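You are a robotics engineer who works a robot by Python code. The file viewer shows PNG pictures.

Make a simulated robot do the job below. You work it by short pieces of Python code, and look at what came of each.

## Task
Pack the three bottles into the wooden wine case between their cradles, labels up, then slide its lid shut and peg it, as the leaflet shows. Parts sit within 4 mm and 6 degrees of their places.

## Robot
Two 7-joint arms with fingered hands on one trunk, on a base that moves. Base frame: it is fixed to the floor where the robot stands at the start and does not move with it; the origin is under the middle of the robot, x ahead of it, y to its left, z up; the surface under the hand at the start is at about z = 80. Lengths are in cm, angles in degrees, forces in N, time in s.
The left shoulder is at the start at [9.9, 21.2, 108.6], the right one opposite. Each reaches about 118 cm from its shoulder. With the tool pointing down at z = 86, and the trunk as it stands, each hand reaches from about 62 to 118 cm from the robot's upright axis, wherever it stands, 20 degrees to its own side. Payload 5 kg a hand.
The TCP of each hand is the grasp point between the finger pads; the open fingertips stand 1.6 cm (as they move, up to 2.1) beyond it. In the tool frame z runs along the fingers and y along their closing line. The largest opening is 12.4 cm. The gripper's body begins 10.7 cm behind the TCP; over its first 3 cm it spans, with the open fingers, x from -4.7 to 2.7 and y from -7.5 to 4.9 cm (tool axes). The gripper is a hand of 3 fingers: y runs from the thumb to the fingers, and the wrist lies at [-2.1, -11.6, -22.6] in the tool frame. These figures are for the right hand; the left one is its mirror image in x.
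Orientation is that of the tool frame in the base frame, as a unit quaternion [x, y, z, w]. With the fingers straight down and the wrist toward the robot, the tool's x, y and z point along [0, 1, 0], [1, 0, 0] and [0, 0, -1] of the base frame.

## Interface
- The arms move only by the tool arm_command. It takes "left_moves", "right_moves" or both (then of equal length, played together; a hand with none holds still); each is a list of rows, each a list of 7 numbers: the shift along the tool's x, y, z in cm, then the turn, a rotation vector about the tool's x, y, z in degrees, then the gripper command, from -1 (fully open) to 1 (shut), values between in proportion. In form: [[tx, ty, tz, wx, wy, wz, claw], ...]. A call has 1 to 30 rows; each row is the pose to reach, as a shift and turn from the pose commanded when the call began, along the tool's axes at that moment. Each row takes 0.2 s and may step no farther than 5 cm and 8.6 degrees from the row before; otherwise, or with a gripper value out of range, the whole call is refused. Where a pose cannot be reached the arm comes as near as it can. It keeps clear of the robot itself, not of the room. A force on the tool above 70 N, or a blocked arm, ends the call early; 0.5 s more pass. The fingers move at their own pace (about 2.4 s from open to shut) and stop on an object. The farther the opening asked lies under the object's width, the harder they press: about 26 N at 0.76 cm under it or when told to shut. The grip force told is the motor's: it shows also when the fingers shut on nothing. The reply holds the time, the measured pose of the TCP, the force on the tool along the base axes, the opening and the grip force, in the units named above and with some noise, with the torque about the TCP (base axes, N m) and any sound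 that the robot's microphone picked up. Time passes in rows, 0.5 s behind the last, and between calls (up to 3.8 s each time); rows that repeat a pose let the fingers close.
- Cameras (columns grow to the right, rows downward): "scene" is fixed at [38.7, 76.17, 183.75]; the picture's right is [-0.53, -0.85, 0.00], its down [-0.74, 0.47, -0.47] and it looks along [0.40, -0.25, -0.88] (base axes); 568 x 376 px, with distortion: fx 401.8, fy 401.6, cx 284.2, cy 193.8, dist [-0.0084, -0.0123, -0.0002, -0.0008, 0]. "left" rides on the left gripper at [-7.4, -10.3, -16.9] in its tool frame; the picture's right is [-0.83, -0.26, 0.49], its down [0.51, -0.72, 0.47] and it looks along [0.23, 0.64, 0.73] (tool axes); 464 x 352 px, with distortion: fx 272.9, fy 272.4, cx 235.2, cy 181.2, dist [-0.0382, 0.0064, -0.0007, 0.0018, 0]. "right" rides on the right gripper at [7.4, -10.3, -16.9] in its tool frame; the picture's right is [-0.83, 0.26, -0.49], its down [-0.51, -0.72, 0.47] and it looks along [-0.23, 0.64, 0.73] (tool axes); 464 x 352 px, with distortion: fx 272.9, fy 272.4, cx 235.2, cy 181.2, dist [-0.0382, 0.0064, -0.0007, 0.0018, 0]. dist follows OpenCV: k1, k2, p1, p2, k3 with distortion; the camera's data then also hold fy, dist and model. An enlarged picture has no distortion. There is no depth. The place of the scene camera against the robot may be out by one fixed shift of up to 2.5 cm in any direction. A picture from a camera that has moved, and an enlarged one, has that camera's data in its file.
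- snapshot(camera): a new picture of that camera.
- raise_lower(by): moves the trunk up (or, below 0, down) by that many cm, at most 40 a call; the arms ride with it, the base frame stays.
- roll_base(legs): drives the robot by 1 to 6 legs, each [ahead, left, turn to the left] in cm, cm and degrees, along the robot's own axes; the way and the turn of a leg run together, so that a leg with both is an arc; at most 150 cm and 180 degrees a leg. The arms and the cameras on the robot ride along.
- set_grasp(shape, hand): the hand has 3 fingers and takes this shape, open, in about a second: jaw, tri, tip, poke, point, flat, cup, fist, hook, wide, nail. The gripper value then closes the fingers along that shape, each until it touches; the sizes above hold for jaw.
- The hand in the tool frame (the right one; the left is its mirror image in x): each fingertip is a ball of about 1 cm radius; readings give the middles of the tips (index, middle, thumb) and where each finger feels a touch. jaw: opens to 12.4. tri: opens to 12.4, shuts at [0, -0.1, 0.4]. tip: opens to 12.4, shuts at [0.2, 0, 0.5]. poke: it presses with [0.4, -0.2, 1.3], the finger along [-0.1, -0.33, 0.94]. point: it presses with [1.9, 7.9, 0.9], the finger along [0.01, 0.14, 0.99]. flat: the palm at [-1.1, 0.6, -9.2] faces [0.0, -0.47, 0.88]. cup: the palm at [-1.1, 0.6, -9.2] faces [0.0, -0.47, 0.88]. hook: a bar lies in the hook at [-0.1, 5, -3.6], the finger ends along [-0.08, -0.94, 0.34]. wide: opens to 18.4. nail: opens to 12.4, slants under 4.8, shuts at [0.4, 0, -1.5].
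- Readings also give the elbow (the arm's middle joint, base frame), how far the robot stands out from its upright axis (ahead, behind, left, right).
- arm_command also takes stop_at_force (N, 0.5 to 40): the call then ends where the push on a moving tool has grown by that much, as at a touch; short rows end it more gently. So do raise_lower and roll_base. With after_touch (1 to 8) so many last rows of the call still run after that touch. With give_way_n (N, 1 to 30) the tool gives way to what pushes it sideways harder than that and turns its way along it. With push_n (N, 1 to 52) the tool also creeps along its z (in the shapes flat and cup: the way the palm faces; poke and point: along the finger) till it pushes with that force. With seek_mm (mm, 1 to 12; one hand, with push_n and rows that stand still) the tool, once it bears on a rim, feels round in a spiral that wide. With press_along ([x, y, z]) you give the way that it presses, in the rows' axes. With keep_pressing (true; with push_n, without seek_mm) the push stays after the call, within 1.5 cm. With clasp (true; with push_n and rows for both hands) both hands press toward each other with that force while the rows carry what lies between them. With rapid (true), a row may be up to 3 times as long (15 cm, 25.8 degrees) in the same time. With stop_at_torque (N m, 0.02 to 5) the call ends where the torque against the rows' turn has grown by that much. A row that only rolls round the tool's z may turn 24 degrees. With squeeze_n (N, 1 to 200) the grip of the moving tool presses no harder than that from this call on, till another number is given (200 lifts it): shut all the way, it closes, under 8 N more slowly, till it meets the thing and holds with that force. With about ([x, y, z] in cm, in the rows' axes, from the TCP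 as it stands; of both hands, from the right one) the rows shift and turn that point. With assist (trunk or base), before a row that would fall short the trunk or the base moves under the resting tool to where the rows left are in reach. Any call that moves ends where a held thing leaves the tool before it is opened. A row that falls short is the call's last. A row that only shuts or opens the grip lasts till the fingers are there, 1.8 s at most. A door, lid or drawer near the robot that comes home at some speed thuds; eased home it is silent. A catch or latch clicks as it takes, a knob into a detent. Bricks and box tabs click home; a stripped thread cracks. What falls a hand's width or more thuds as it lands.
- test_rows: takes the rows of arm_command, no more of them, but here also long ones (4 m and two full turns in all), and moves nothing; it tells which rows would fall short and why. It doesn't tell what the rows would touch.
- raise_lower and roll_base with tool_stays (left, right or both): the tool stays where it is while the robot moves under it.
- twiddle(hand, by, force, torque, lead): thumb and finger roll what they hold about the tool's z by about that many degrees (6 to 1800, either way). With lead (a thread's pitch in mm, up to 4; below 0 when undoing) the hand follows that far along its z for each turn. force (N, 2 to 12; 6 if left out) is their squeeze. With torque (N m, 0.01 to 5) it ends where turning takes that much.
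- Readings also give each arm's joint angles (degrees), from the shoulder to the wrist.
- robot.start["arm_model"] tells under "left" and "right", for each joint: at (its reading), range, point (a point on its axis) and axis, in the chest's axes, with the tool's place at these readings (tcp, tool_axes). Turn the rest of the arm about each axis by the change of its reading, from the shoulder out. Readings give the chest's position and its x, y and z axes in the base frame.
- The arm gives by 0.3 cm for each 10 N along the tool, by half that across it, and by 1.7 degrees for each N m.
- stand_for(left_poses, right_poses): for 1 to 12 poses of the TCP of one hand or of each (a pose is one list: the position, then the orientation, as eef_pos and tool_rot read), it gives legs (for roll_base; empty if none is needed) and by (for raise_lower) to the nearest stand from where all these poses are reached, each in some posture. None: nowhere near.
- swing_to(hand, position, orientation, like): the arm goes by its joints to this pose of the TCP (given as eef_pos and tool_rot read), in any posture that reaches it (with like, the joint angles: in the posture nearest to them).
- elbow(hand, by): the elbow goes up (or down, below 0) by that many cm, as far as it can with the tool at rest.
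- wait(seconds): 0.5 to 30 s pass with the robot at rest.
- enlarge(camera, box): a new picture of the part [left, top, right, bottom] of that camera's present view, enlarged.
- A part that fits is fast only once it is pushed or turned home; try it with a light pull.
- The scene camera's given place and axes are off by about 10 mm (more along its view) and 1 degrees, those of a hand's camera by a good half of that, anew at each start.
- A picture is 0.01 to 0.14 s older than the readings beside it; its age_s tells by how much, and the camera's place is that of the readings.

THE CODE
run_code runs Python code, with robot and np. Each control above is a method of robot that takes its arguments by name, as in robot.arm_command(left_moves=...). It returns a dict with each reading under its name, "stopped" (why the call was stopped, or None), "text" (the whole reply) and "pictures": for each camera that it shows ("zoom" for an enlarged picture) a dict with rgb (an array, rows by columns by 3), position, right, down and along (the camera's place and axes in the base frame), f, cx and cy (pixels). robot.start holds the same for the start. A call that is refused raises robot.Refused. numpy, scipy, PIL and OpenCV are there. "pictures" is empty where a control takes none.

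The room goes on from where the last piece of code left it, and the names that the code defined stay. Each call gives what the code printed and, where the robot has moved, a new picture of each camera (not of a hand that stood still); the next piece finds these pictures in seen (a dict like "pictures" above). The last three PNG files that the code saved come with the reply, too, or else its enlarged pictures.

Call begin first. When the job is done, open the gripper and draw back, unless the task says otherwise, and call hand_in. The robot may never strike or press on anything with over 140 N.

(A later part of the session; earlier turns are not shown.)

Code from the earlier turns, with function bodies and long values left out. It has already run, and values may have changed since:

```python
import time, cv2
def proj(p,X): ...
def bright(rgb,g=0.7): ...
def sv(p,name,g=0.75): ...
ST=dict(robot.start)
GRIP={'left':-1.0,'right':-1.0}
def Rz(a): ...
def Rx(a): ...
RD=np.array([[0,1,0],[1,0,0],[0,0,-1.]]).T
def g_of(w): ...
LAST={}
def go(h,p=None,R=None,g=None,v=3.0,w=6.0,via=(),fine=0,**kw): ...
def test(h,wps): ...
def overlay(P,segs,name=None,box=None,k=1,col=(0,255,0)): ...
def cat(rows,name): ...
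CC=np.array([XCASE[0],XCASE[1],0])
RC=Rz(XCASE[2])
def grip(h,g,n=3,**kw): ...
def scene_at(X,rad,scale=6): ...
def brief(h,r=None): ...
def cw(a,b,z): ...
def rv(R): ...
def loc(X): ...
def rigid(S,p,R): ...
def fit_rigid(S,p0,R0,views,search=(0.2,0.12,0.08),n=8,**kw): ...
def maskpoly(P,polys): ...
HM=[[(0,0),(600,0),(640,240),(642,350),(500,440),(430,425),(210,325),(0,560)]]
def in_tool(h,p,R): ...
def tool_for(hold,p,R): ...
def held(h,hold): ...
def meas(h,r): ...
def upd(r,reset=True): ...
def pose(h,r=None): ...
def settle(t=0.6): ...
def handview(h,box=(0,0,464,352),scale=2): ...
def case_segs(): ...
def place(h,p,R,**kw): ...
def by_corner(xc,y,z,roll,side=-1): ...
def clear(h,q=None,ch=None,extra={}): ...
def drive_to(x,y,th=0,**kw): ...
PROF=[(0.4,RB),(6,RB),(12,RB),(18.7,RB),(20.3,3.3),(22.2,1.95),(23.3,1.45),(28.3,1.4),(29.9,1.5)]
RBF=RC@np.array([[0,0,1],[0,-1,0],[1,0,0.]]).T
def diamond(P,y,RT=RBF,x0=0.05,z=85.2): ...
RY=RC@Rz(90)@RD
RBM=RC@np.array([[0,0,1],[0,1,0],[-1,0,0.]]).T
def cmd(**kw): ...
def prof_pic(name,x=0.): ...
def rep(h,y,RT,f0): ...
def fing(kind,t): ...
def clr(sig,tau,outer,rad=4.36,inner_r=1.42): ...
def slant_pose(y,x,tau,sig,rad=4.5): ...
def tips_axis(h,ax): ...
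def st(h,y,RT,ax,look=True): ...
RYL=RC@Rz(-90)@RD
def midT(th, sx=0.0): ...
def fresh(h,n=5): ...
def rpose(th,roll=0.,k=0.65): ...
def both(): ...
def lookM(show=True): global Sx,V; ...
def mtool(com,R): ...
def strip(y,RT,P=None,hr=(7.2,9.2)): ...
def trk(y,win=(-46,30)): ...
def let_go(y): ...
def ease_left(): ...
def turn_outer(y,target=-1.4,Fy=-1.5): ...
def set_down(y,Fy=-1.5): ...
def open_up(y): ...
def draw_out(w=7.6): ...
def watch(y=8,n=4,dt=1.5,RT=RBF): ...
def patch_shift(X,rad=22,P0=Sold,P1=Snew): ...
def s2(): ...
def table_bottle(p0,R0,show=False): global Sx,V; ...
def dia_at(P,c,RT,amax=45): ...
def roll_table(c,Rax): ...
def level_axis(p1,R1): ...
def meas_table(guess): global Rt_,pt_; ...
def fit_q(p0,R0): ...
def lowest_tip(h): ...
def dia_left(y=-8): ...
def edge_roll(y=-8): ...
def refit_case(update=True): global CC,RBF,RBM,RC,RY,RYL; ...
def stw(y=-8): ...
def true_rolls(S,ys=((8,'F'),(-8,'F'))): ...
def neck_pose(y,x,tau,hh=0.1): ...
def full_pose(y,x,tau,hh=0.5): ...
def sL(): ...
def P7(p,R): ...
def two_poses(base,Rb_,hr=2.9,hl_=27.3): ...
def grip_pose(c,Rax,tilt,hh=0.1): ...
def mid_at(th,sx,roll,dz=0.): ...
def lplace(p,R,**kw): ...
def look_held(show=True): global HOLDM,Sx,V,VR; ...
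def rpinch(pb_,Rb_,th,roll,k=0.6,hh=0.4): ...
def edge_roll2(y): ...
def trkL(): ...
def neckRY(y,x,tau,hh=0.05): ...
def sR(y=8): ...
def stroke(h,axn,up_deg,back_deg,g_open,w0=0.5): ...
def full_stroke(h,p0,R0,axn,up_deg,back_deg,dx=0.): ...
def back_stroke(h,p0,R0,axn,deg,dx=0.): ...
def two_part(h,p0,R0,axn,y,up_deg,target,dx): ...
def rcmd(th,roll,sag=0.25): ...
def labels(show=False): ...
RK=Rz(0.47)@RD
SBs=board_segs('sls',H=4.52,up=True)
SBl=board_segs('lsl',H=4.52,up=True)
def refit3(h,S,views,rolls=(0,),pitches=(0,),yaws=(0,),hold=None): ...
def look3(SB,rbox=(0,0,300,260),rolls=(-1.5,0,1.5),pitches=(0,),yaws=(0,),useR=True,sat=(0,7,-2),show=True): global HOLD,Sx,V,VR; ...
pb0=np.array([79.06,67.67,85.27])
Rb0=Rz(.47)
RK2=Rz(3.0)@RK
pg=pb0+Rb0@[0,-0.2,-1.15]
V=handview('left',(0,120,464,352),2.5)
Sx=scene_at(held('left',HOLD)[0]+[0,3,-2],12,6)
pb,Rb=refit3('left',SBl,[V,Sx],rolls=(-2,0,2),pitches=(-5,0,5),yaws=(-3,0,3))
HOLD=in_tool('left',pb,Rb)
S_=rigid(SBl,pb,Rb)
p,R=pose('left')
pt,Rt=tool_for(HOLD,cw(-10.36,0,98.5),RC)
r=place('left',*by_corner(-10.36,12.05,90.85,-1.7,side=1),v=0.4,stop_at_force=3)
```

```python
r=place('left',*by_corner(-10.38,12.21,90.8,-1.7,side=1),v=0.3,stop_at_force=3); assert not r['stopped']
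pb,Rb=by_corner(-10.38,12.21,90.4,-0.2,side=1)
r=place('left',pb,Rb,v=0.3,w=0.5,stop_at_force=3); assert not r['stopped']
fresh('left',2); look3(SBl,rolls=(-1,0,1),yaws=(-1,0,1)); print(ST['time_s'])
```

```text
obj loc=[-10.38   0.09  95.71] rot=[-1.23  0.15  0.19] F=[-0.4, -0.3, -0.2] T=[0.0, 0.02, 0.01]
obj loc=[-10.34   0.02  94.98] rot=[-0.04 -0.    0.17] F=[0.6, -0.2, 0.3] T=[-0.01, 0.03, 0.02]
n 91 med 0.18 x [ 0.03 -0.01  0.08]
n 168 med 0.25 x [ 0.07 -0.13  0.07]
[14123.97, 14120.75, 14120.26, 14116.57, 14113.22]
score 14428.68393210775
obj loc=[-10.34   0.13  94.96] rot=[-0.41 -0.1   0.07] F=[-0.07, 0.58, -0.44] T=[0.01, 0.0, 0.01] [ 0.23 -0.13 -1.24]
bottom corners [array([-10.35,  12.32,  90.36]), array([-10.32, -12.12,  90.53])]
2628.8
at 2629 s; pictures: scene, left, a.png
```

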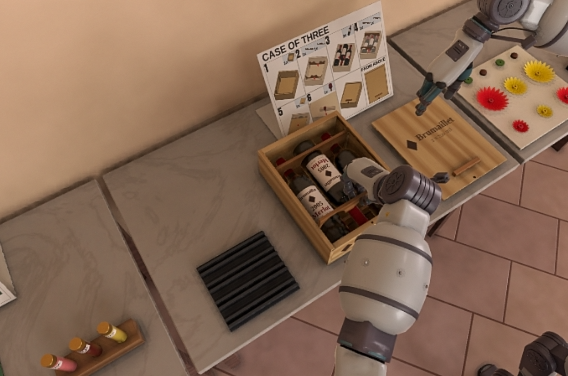

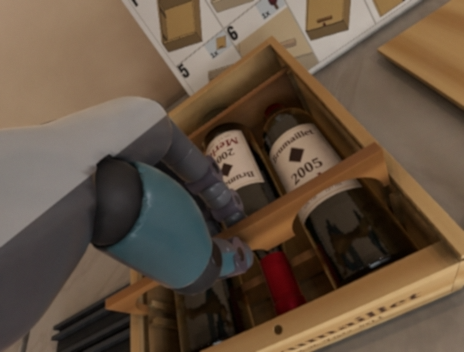

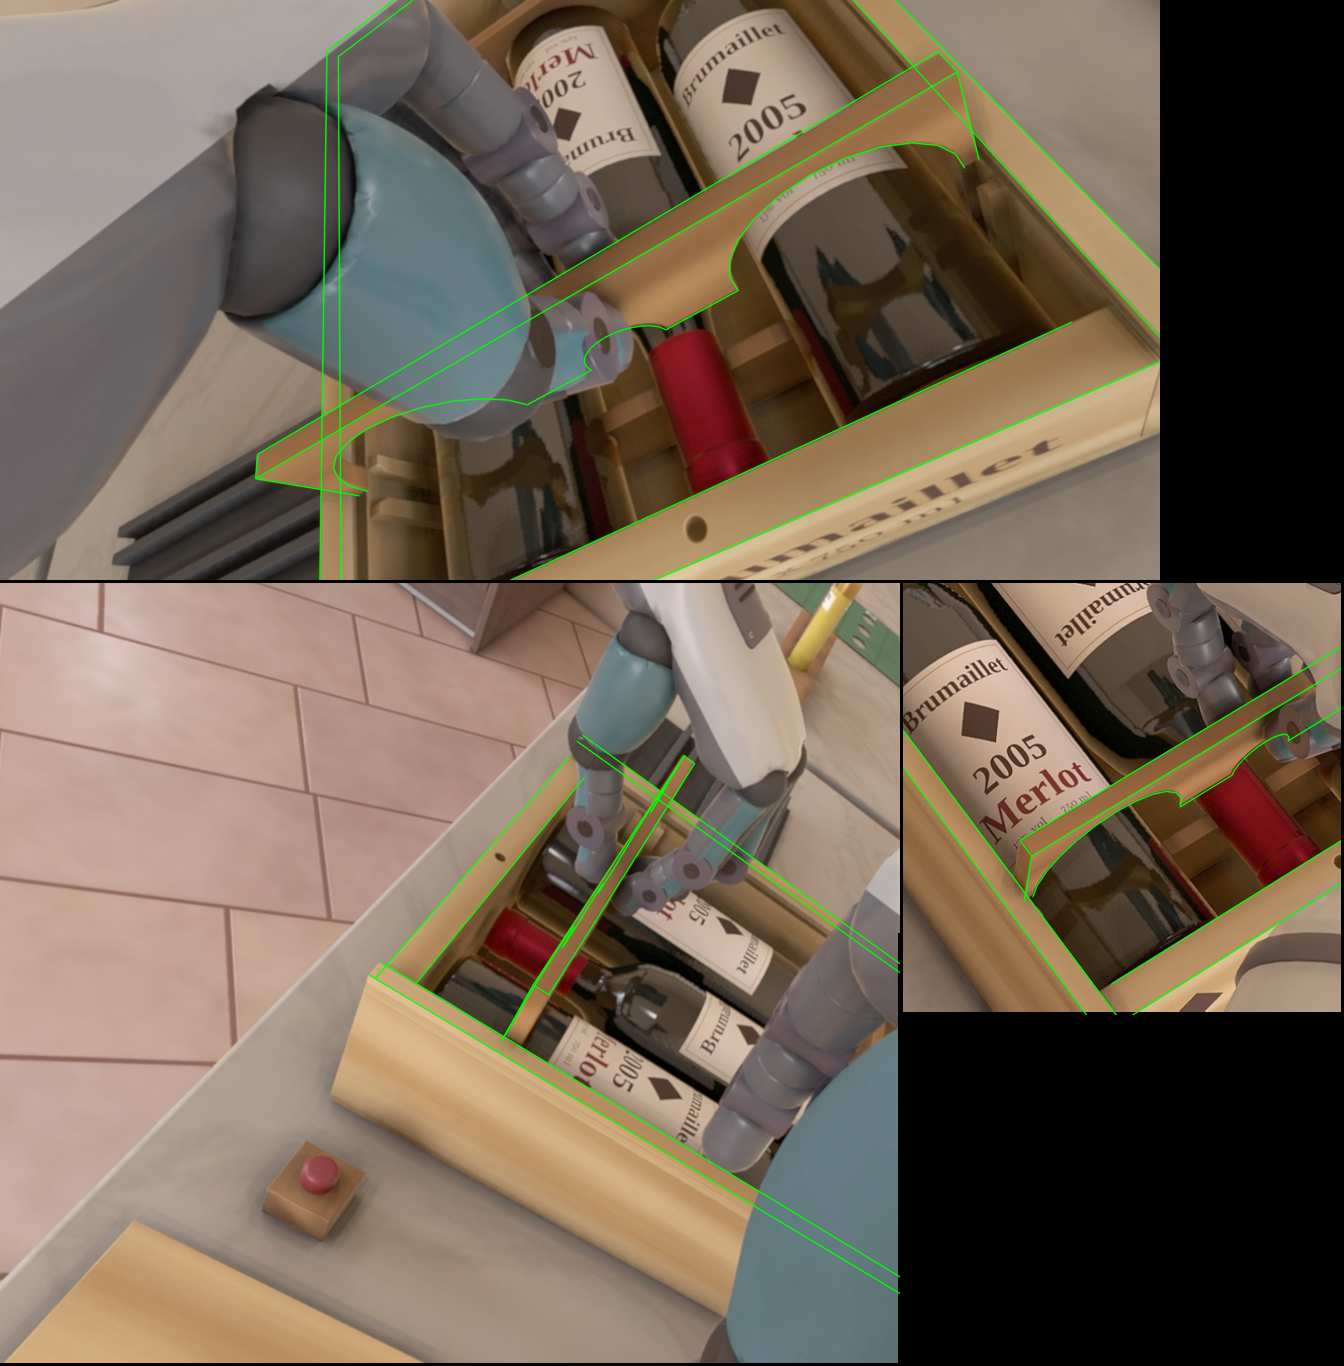

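```python
r=place('left',cw(-10.36,0.03,93.6),RC,v=0.3,w=0.5,stop_at_force=2.5); assert not r['stopped']
r=place('left',cw(-10.36,0.03,89.85),RC,v=0.45,stop_at_force=3); print(r['stopped'],brief('left'))
pb,Rb=held('left',HOLD)
if loc(pb)[2]<90.35:
    r=grip('left',g_of(1.9),3); print(brief('left'))
    p,R=pose('left'); r=go('left',p+[0,0,7],R,v=1.5,stop_at_force=4); assert not r['stopped']
    V=handview('left',(0,120,464,352),2.5); maskpoly(V,[np.array(HM[0])])
    VR=handview('right',(0,0,300,260),3)
    S_=rigid(SBl,cw(-10.36,0,90.05),RC)+rigid(SBs,cw(10.36,0,90.05),RC)+rigid(case_segs(),CC,RC)
    cat([[overlay(V,S_)],[overlay(VR,S_)]],'a.png')
```

```text
obj loc=[-10.36   0.03  93.63] rot=[-0.38 -0.05 -0.42] F=[-0.1, 0.6, 0.3] T=[0.01, 0.04, -0.02]
STOPPED: stopped in row 11 (left hand): the force on the tool changed by as much as was asked; the commanded pose now lies on the row's line, as far along as the tool got
obj loc=[-10.42   0.    89.96] rot=[-0.04 -0.32  0.07] F=[0.8, 0.2, -0.9] T=[-0.03, -0.01, 0.03]
stopped in row 11 (left hand): the force on the tool changed by as much as was asked; the commanded pose now lies on the row's line, as far along as the tool got left p=[70.67 34.85 88.72] z=[ 0.03  0.01 -1.  ] y=[1.   0.02 0.03] F=[0.8, 0.2, -0.9] T=[-0.03, -0.01, 0.03] open=0.45 gf=14.2 q=[86.0, 63.0, -61.8, 120.6, 43.7, -72.9, 57.3] touch=[[-0.75, 0.22, 0.42], [1.51, 0.27, 0.41], [-0.1, -0.63, 0.3]] stop=stopped in row 11 (left hand): the force on the tool changed by as much as was asked; the commanded pose now lies on the row's line, as far along as the tool got
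left p=[70.65 34.87 88.69] z=[ 0.02  0.01 -1.  ] y=[1.   0.02 0.02] F=[0.14, -0.66, 0.26] T=[-0.02, 0.0, 0.0] open=1.87 gf=0.1 q=[86.3, 62.8, -61.8, 120.3, 44.1, -73.4, 56.9] touch=None stop=None
at 2639 s; pictures: scene, left, a.png
```

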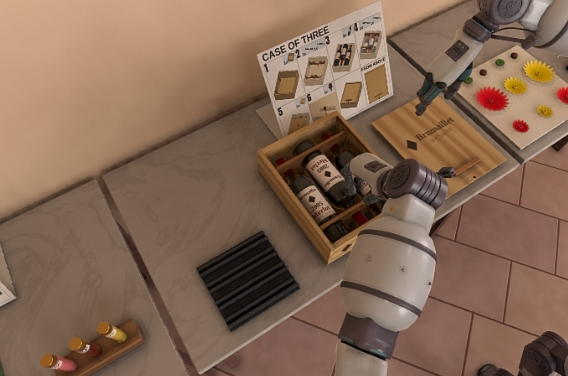

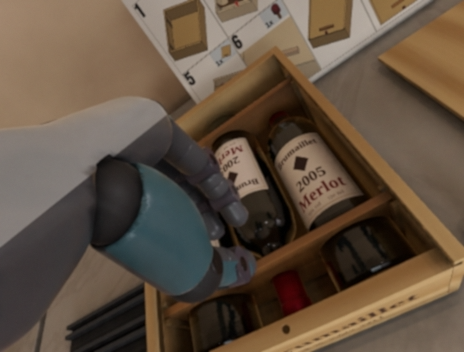

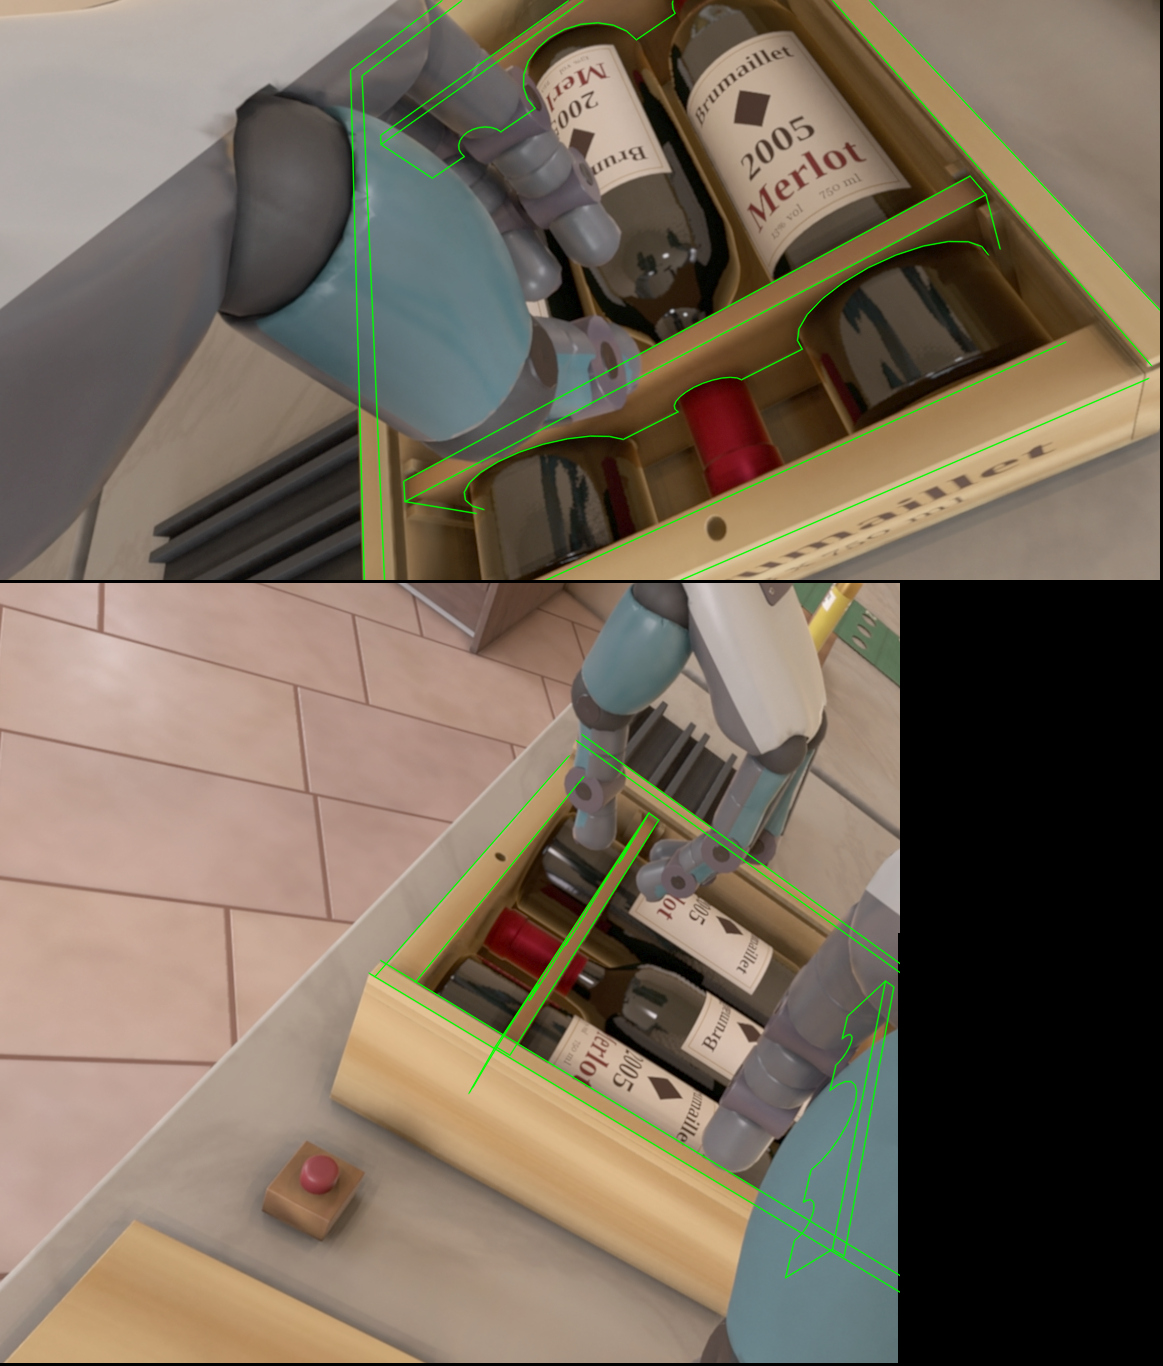

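```python
p,R=pose('left')
r=go('left',(79.06,70,102),RK,via=[(p+[0,0,6],R)],v=3); assert not r['stopped']
S=labels(False)
for SB,x in((SBl,-10.36),(SBs,10.36)):
    p_,R_=fit_rigid(SB,cw(x,0,90.05),RC,[S],search=(0.15,0.1),verbose=False); print(loc(p_),rv(RC.T@R_))
sv(S,'a.png')
```

```text
case step [0.   0.01 0.02] now [80.92 35.22  0.  ] 0.81
2642.5 [(8, [-8.6, -0.24, 7690.0]), (0, [8.31, 0.27, 7682.0]), (-8, [-8.66, 0.05, 7613.0])]
[-10.4   -0.03  89.84] [ 0.45 -0.4   0.16]
[10.33  0.05 89.87] [ 0.23 -0.44  0.16]
at 2643 s; pictures: scene, left, a.png
```

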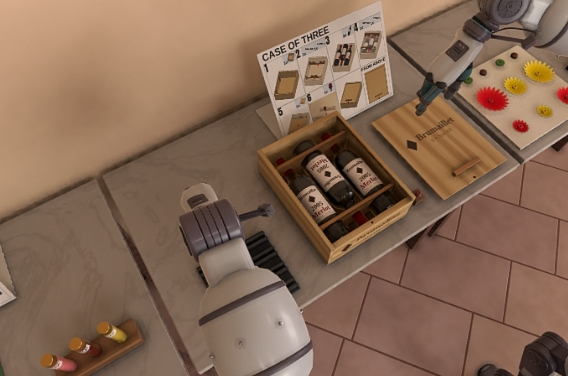

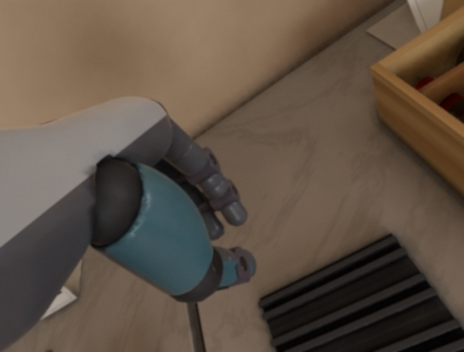

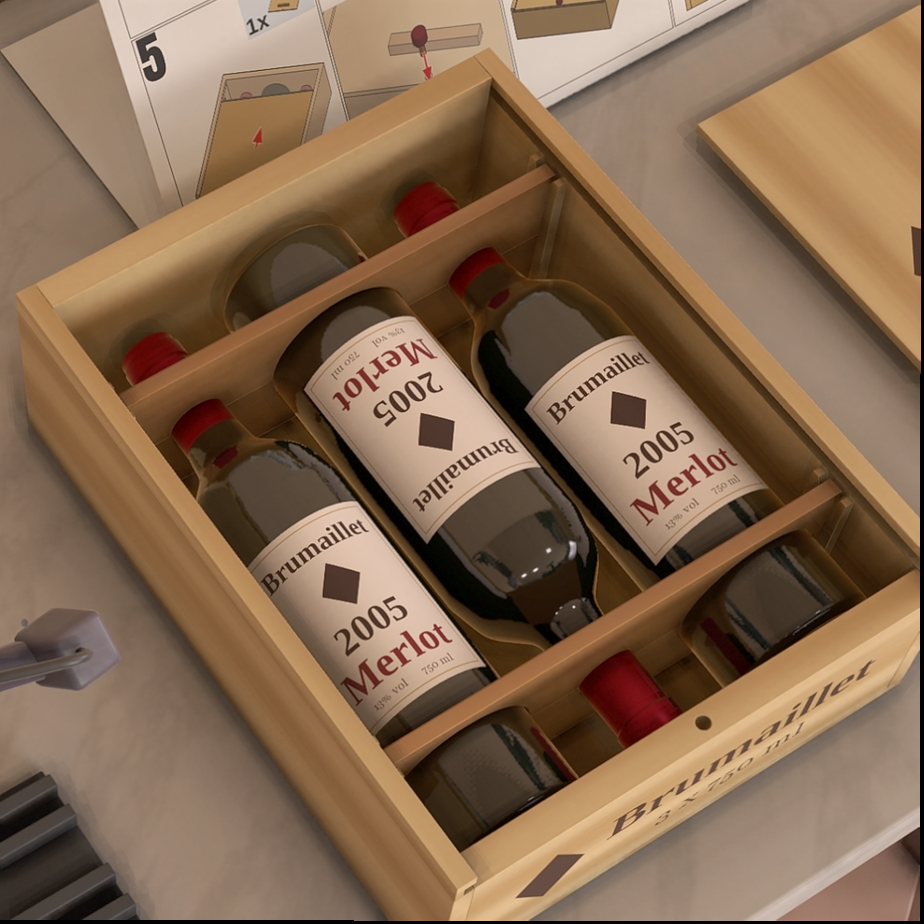

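```python
RDc=RC@RD
print(test('right',[(cw(-2,-9,100),RDc),(cw(-2,-9,89.8),RDc)]))
r=go('right',cw(-2,-8.9,99),RDc,g=g_of(10.0),via=[(cw(-2,-14,105),RC@Rz(45)@RD)],v=3,w=6); assert not r['stopped']
fresh('right',3); print(brief('right'),ST['right_fingertips'],clear('right'))
sv(scene_at(cw(-2,-9,97),13,6),'a.png')
```

```text
every row is in reach
right fingertips at the last pose, as now bent (base frame): [[83.7, 26.2, 89.2], [78.6, 24.9, 95.4], [74.2, 26.1, 89.3]]
right p=[79.03 26.26 98.93] z=[ 0. -0. -1.] y=[1.   0.01 0.  ] F=[0.33, 0.21, -0.07] T=[0.01, 0.01, 0.02] open=10.31 gf=0.0 q=[124.5, 10.3, -94.1, 89.7, 57.6, -80.5, 82.7] touch=None stop=None [[0.02, 6.03, 0.49], [-1.26, -0.38, -5.72], [-0.09, -6.05, 0.33]] {}
at 2649 s; pictures: scene, right, a.png
```

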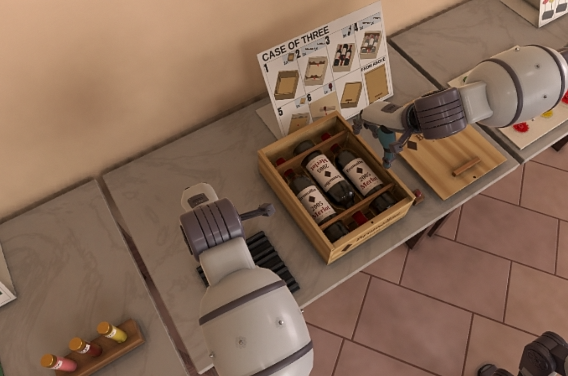

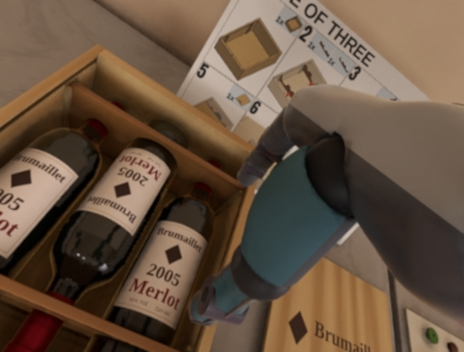

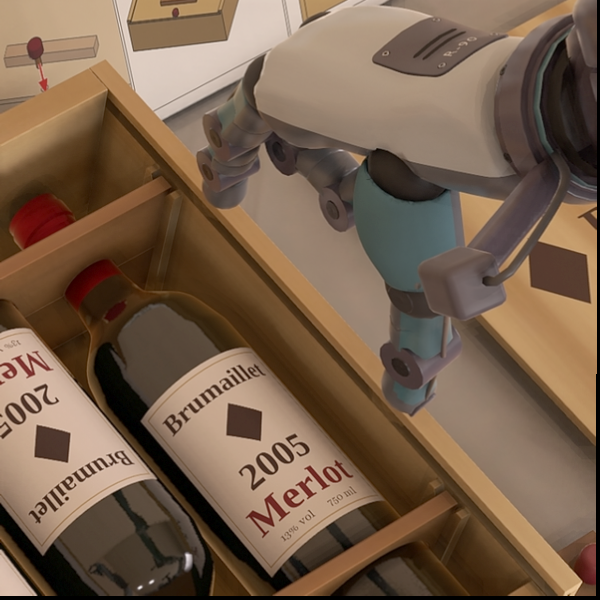

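```python
def dias(S=None):
    S=S or scene_at(cw(0,0,88),12,6)
    return [tuple(float(v) for v in diamond(S,y,RT)) for y,RT in((8,RBF),(0,RBM),(-8,RBF))],S
r=go('right',cw(-2.1,-8.6,91.2),RDc,g=g_of(9.0),v=1.5,fine=1); assert not r['stopped']
fresh('right',2); print(ST['right_fingertips'],dias()[0])
r=go('right',cw(-2.1,-8.6,89.6),RDc,v=0.4,stop_at_force=4); print(loc(pose('right')[0]),brief('right'),ST['time_s'])
g=GRIP['right']
for k in range(3):
    rows=[[-0.07*(i+1),0,0,0,0,0,g] for i in range(6)]
    r=cmd(right_moves=rows,push_n=20,keep_pressing=True)
    d,S=dias(); print(ST['time_s'],r['stopped'],loc(meas('right',r)[0]),r['right_force'],ST['right_fingertips'],r.get('right_touch'),d)
    if r['stopped']: break
p,R=pose('right'); r=go('right',p+[0,0,2.0],RDc,v=2); d,S2=dias(); print(ST['time_s'],d)
cat([[S['rgb'],S2['rgb']]],'a.png')
```

```text
[[0.05, 5.4, 0.42], [-1.26, -0.38, -5.72], [0.01, -5.62, 0.27]] [(-8.54, -0.23, 7705.0), (8.24, 0.26, 7615.0), (-8.68, 0.07, 7549.0)]
STOPPED: stopped in row 6 (right hand): the force on the tool changed by as much as was asked; the commanded pose now lies on the row's line, as far along as the tool got
[-2.16 -8.54 90.12] right p=[78.88 26.65 90.12] z=[-0.  0. -1.] y=[ 1.    0.01 -0.  ] F=[0.2, 0.4, -0.9] T=[0.02, -0.01, 0.0] open=8.65 gf=0.1 q=[119.0, 9.4, -97.9, 88.4, 52.2, -76.8, 85.9] touch=None stop=stopped in row 6 (right hand): the force on the tool changed by as much as was asked; the commanded pose now lies on the row's line, as far along as the tool got 2654.1
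   * right_still pressing with 20
2655.8 None [-2.21 -8.92 89.97] [3.9, 1.7, 20.6] [[-0.03, 5.55, 0.53], [-1.26, -0.38, -5.72], [0.05, -5.49, 0.41]] [[0.35, 6.23, 1.52], None, [0.59, -6.36, 1.56]] [(-8.29, -0.23, 7700.0), (8.2, 0.27, 7580.0), (-7.24, 0.04, 7584.0)]
   * right_still pressing with 20
2657.6 None [-2.03 -9.64 89.66] [2.7, -3.4, 17.1] [[0.04, 5.26, 0.51], [-1.27, -0.42, -5.99], [-0.37, -5.34, 0.3]] [[0.36, 5.97, 1.47], None, [0.15, -5.85, 1.37]] [(-8.46, -0.23, 7683.0), (8.36, 0.27, 7588.0), (-8.69, 0.04, 7551.0)]
   * right_still pressing with 20
2659.1 None [-2.05 -9.96 89.48] [1.9, -2.6, 18.8] [[0.09, 5.58, 0.41], [-1.37, -0.44, -5.72], [-0.31, -5.41, 0.24]] [[0.47, 6.11, 1.46], None, [0.26, -6.21, 1.34]] [(-8.61, -0.23, 7696.0), (8.49, 0.27, 7558.0), (-5.57, 0.02, 7651.0)]
STOPPED: stopped in row 1 (right hand): the held thing left the tool; the commanded pose is now the measured one
2660.1 [(-8.78, -0.23, 7678.0), (8.46, 0.27, 7569.0), (-8.52, 0.03, 7550.0)]
at 2660 s; pictures: scene, right, a.png
```

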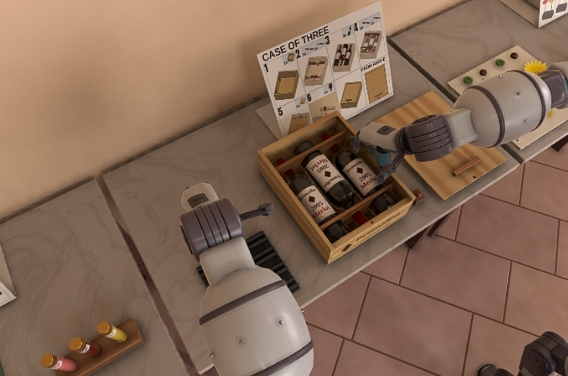

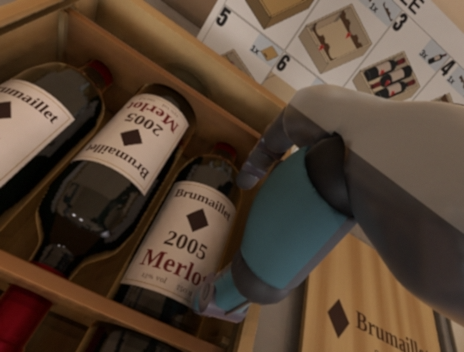

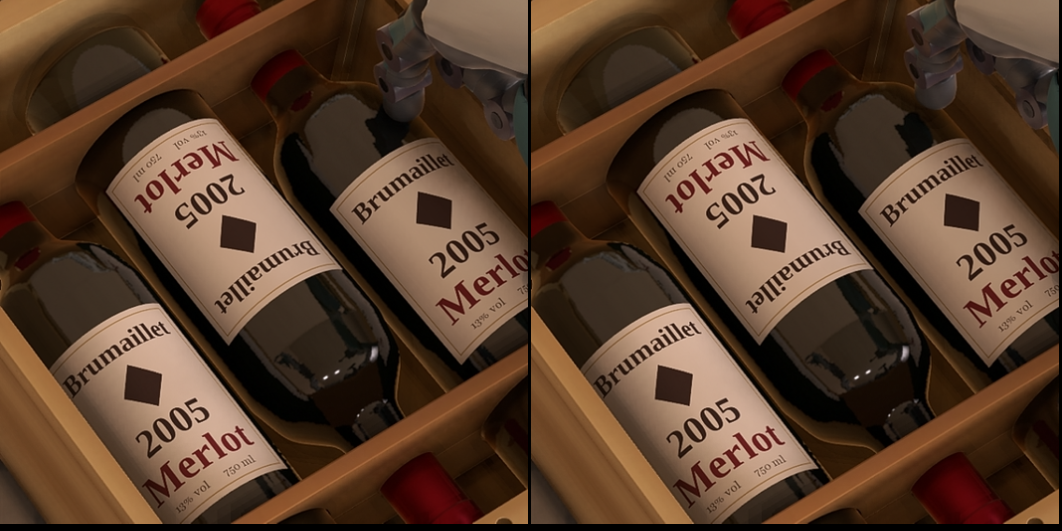

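```python
fresh('right',2); p,R=pose('right')
r=go('right',p+[0,0,10],RDc,v=3); assert not r['stopped']
r=go('right',cw(8,-27,106),RY,via=[(cw(-2,-14,105),RC@Rz(45)@RD)],v=3); assert not r['stopped']
r=drive_to(10,25,0,tool_stays='right'); assert not r['stopped']
r=upd(robot.set_grasp(shape='point',hand='left')); GRIP['left']=-1
fresh('left',2); fresh('right',2); print(brief('left'),ST['left_fingertips']); print(brief('right'))
print(test('left',[(cw(3,14,106),RYL),(cw(1.4,-2,98),RYL),(cw(1.4,-2,90),RYL),(cw(1.4,14,90),RYL)]))
```

```text
drive None [10.24, 24.09, 0.2] dt 4.599999999999909
left p=[ 89.4   87.18 101.68] z=[ 0. -0. -1.] y=[1.   0.01 0.  ] F=[-0.09, -0.05, -0.08] T=[0.02, 0.01, -0.03] open=11.89 gf=0.1 q=[95.4, 72.5, -52.4, 82.5, 76.6, -65.8, 7.2] touch=None stop=None [[-1.85, 7.81, 0.03], [1.42, -0.75, -6.91], [-2.3, 3.73, -3.22]]
right p=[ 89.22   7.5  105.82] z=[ 0.    0.01 -1.  ] y=[-0.01  1.    0.01] F=[-0.06, 0.3, -0.24] T=[0.03, 0.01, 0.01] open=8.57 gf=0.0 q=[114.4, 44.1, -71.0, 82.6, 113.2, -81.1, -51.7] touch=None stop=None
every row is in reach
left fingertips at the last pose, as now bent (base frame): [[80.3, 41.5, 89.9], [83.4, 50.1, 96.8], [79.8, 45.5, 93.2]]
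at 2676 s; pictures: scene, right, left
```

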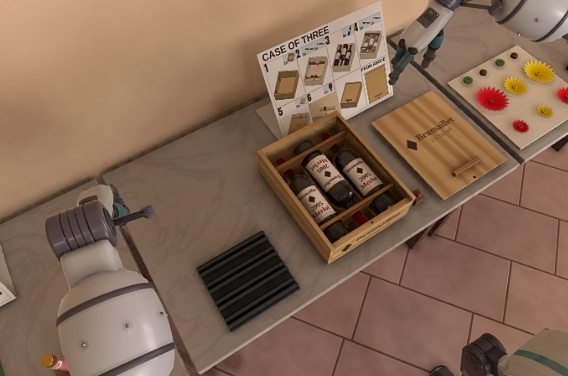

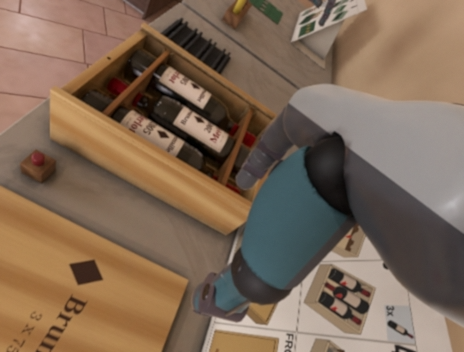

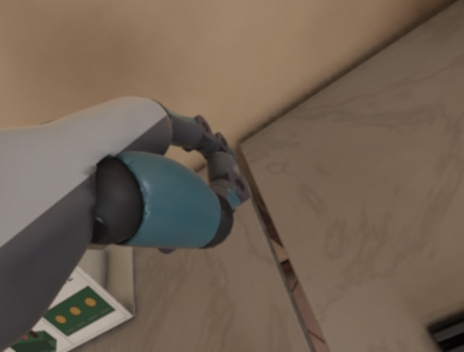

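```python
PT=np.array([-1.85,7.81,0.03])
def tip_pose(X,R,T=PT): return np.array(X)-R@T,R
p,R=pose('left')
r=go('left',cw(2,18,108),RYL,via=[(p+[0,-5,7],R)],v=3,w=6); assert not r['stopped']
r=go('left',*tip_pose(cw(3.3,-8.6,93),RYL),via=[tip_pose(cw(3.3,-8.6,104),RYL)],v=3,fine=1); assert not r['stopped']
fresh('left',3); print(brief('left'),clear('left'))
VR=handview('right',(60,0,330,220),4); Sx=scene_at(cw(2,-3,92),13,6)
cat([[VR['rgb'],Sx['rgb']]],'a.png')
```

```text
left p=[86.07 34.49 93.22] z=[-0.  0. -1.] y=[ 0.02 -1.   -0.  ] F=[-0.14, -0.23, 0.37] T=[-0.02, -0.01, -0.02] open=11.89 gf=0.0 q=[95.0, 38.4, -57.7, 90.3, 96.1, -78.9, -44.8] touch=None stop=None {}
at 2686 s; pictures: scene, left, a.png
```

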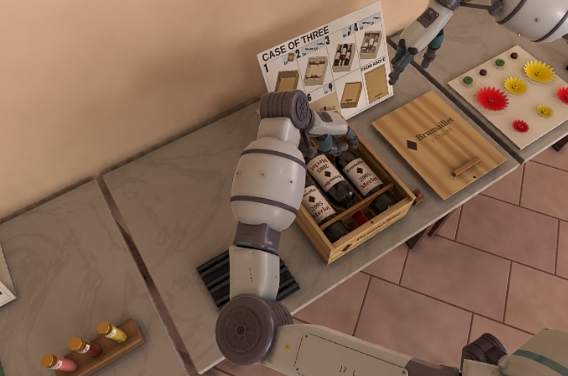

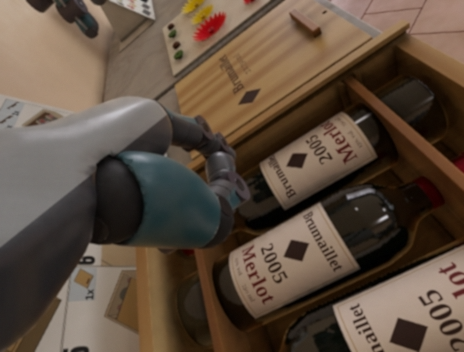

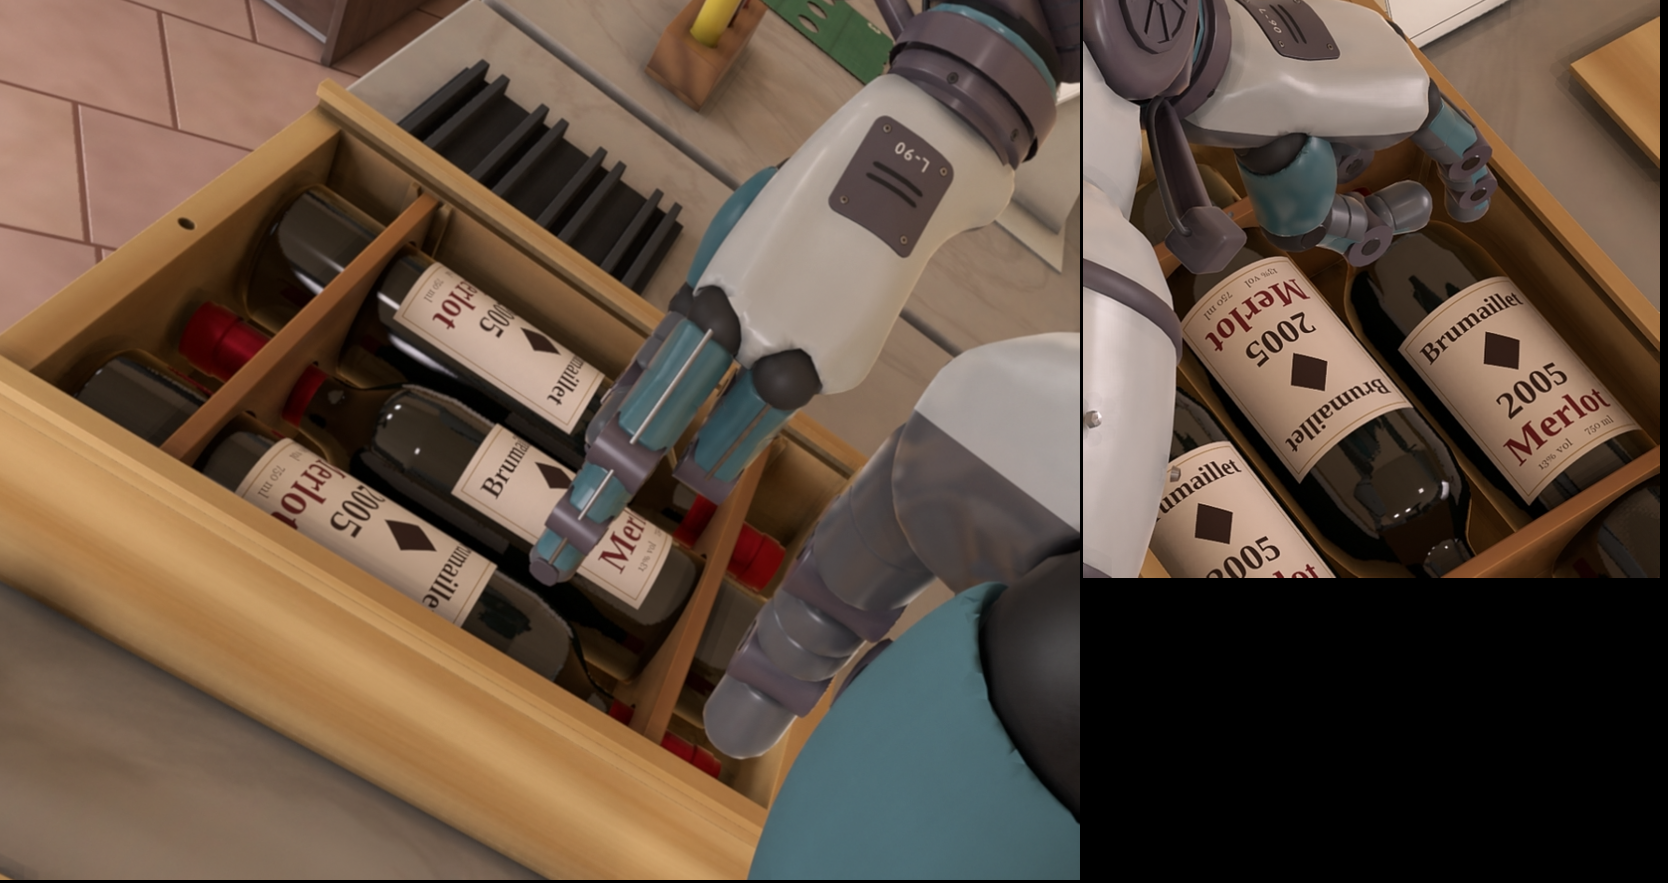

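```python
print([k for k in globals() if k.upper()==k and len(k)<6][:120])
def tipc(r=None,h='left'):
    p,R=meas(h,r or LAST['r']); return loc(p+R@np.array(ST[h+'_fingertips'][0]))
r=go('left',*tip_pose(cw(4.0,-8.9,90.6),RYL),v=1,fine=1); assert not r['stopped']
r=go('left',*tip_pose(cw(4.0,-8.9,89.2),RYL),v=0.4,stop_at_force=3); print(tipc(),ST['time_s'],dias()[0])
for k in range(3):
    rows=[[0,0.06*(i+1),0,0,0,0,-1] for i in range(7)]
    r=cmd(left_moves=rows,push_n=25,press_along=[0,0,1],keep_pressing=True)
    d,S=dias(); print(ST['time_s'],r['stopped'],tipc(r),r['left_force'],ST['left_fingertips'][0],r.get('left_touch'),d)
    if r['stopped']: break
p,R=pose('left'); r=go('left',p+[0,0,2.0],RYL,v=2); settle(0.5); d,S2=dias(); print(ST['time_s'],d)
cat([[S['rgb'],S2['rgb']]],'a.png')
```

```text
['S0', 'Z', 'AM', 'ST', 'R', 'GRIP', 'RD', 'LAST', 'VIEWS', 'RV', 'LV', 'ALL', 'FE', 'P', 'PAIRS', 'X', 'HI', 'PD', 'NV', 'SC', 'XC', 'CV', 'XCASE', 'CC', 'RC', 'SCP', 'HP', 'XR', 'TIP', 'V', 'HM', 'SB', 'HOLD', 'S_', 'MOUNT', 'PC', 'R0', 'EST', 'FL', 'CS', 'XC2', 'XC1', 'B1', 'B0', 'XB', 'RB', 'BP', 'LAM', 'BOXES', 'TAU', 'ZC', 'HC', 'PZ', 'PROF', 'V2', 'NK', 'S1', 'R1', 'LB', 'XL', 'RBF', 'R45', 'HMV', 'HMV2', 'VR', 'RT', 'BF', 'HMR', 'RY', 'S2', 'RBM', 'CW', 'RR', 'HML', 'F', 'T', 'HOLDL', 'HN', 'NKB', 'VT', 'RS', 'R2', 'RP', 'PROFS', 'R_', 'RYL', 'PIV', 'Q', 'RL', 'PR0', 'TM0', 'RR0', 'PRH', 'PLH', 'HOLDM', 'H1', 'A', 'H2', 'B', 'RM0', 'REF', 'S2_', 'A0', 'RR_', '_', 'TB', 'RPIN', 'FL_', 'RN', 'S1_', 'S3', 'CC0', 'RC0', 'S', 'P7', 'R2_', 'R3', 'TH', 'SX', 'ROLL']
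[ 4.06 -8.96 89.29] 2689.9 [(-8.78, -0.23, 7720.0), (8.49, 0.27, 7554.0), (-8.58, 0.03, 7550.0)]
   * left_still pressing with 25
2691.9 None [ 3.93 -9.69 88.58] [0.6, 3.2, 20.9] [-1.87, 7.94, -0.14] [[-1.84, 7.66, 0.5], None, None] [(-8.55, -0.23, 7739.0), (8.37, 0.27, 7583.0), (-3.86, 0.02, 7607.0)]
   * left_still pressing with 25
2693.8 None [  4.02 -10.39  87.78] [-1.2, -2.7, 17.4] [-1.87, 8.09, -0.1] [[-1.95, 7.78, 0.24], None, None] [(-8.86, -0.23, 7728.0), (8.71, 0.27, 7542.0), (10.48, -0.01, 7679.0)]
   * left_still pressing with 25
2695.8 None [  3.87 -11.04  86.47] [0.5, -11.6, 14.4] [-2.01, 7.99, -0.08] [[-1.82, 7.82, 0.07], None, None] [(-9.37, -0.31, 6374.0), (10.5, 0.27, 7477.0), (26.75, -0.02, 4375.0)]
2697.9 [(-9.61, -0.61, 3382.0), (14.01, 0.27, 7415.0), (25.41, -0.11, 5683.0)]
at 2698 s; pictures: scene, left, a.png
```

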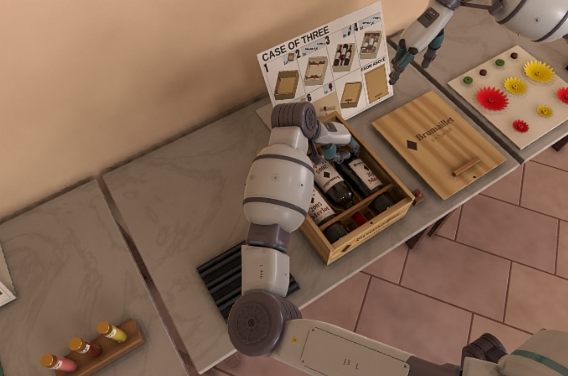

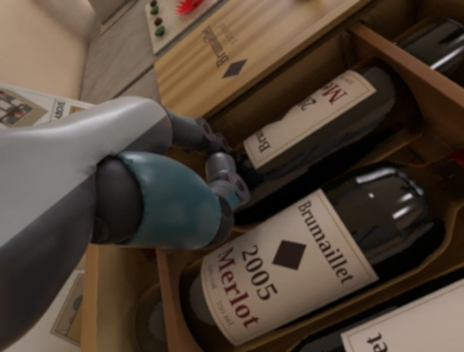

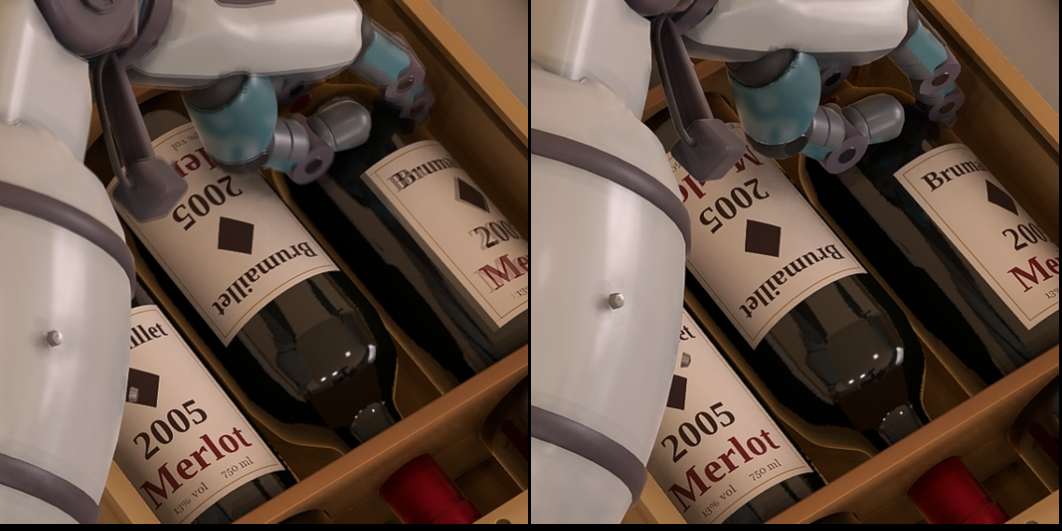

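```python
print(brief('left'),tipc())
p,R=pose('left'); r=go('left',p+[0,0.4,2.0],RYL,v=0.7,stop_at_force=5); assert not r['stopped']
r=go('left',cw(-4,38,108),RYL,via=[(p+[0,0.4,14],RYL)],v=3); assert not r['stopped']
S=labels(True); print(PROF)
```

```text
left p=[86.73 32.06 87.  ] z=[ 0.01  0.03 -1.  ] y=[ 0.01 -1.   -0.03] F=[1.2, -8.71, 6.78] T=[-0.49, 0.12, 0.21] open=0.01 gf=0.0 q=[91.7, 35.3, -59.1, 87.8, 91.3, -76.5, -46.4] touch=[[-1.92, 7.49, 0.26], None, None] stop=None [  3.91 -10.8   86.8 ]
STOPPED: stopped in row 3 (left hand): the force on the tool changed by as much as was asked; the commanded pose now lies on the row's line, as far along as the tool got
Traceback (most recent call last):
  File "code254", line 2, in <module>
    p,R=pose('left'); r=go('left',p+[0,0.4,2.0],RYL,v=0.7,stop_at_force=5); assert not r['stopped']
                                                                                   ^^^^^^^^^^^^^^^^
AssertionError
at 2699 s; pictures: scene, left
```

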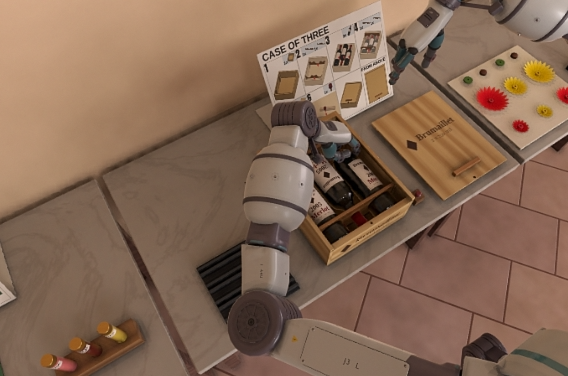

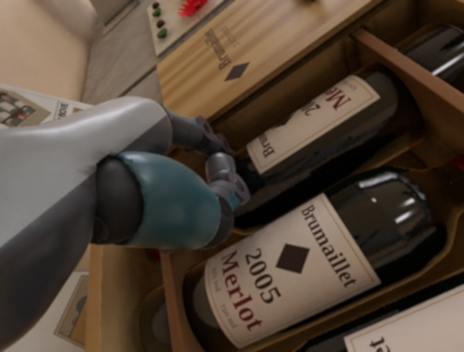

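```python
print(brief('left'),tipc())
p,R=pose('left'); r=go('left',p+[0,0,4.0],RYL,v=1.0); print(brief('left'),tipc()); assert not r['stopped']
r=go('left',cw(-4,38,108),RYL,via=[(p+[0,0.4,14],RYL)],v=3); assert not r['stopped']
S=labels(True); print(PROF)
```

```text
left p=[86.84 32.16 87.49] z=[ 0.    0.02 -1.  ] y=[ 0.01 -1.   -0.02] F=[0.3, -6.6, 1.0] T=[-0.14, 0.05, 0.15] open=11.87 gf=0.0 q=[91.8, 35.2, -58.8, 87.9, 91.5, -76.7, -46.1] touch=[[-1.89, 7.26, 0.26], None, None] stop=stopped in row 3 (left hand): the force on the tool changed by as much as was asked; the commanded pose now lies on the row's line, as far along as the tool got [  3.96 -10.67  87.32]
left p=[86.83 32.58 91.38] z=[-0.    0.01 -1.  ] y=[ 0.01 -1.   -0.01] F=[0.0, -0.8, -0.8] T=[0.0, -0.03, 0.02] open=0.02 gf=0.1 q=[93.6, 35.4, -57.0, 88.3, 93.5, -79.3, -44.9] touch=None stop=None [  4.02 -10.44  91.32]
case step [-0.03  0.27  0.14] now [80.89 35.49  0.  ] 0.95
2705.8 [(8, [-10.07, -0.23, 7685.0]), (0, [10.15, 0.28, 7594.0]), (-8, [-28.84, -0.11, 4024.0])]
[(0.4, 3.68), (6, 3.68), (12, 3.68), (18.7, 3.68), (20.3, 3.3), (22.2, 1.95), (23.3, 1.45), (28.3, 1.4), (29.9, 1.5)]
at 2706 s; pictures: scene, left, a.png
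```

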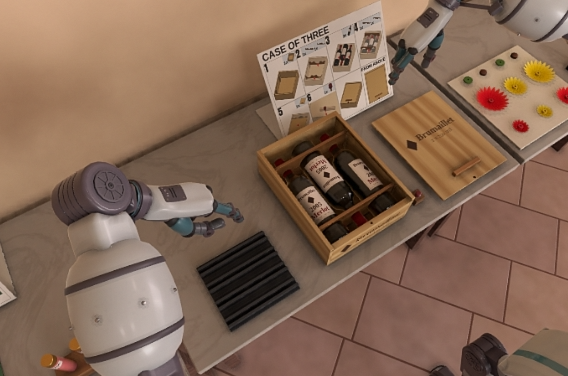

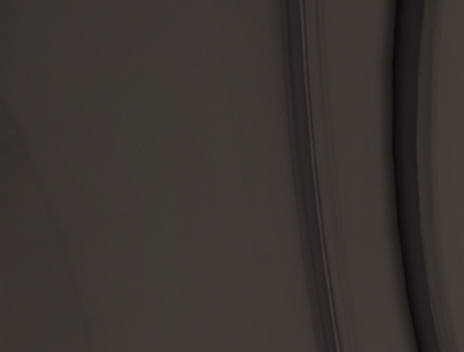

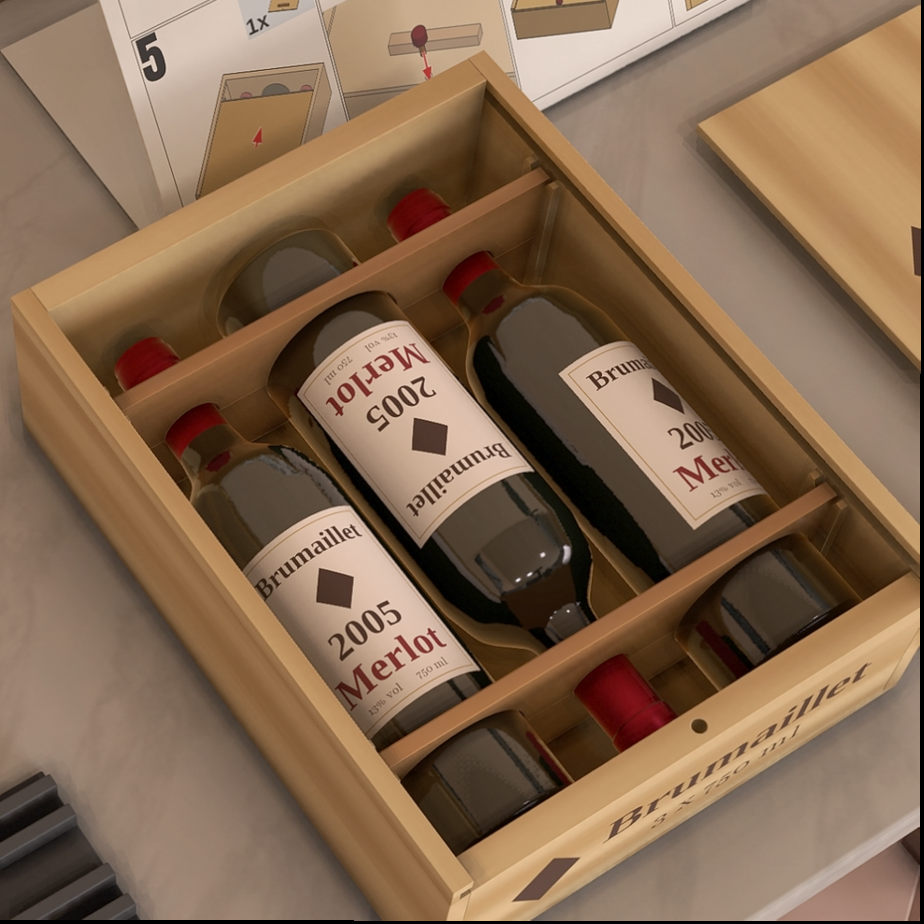

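```python
def strip(S,y,xs,z=85.2,w=2.6):
    ys=np.arange(-w,w+.001,0.02); X=np.array([[cw(x,y+d,z) for d in ys[[0,-1]]] for x in xs])
    t=np.linspace(0,1,len(ys)); XX=X[:,:1]+(X[:,1:]-X[:,:1])*t[None,:,None]
    uv=proj(S,XX.reshape(-1,3)).reshape(len(xs),len(ys),2).astype(np.float32)
    return ys,cv2.remap(S['rgb'],uv[...,0],uv[...,1],cv2.INTER_LINEAR)
ims=[]
for y,xs in((8,np.arange(16.5,7,-.02)),(0,np.arange(-6,-15.5,-.02)),(-8,np.arange(16.5,7,-.02))):
    ys,im=strip(S,y,xs); im=im.copy(); 
    for d in(-1.45,0,1.45): im[::4,int((d+2.6)/.02)]=(0,255,0)
    ims.append(cv2.resize(bright(im),None,fx=1.5,fy=1.5))
cat([ims],'a.png')
```

```text
at 2706 s; pictures: a.png
```

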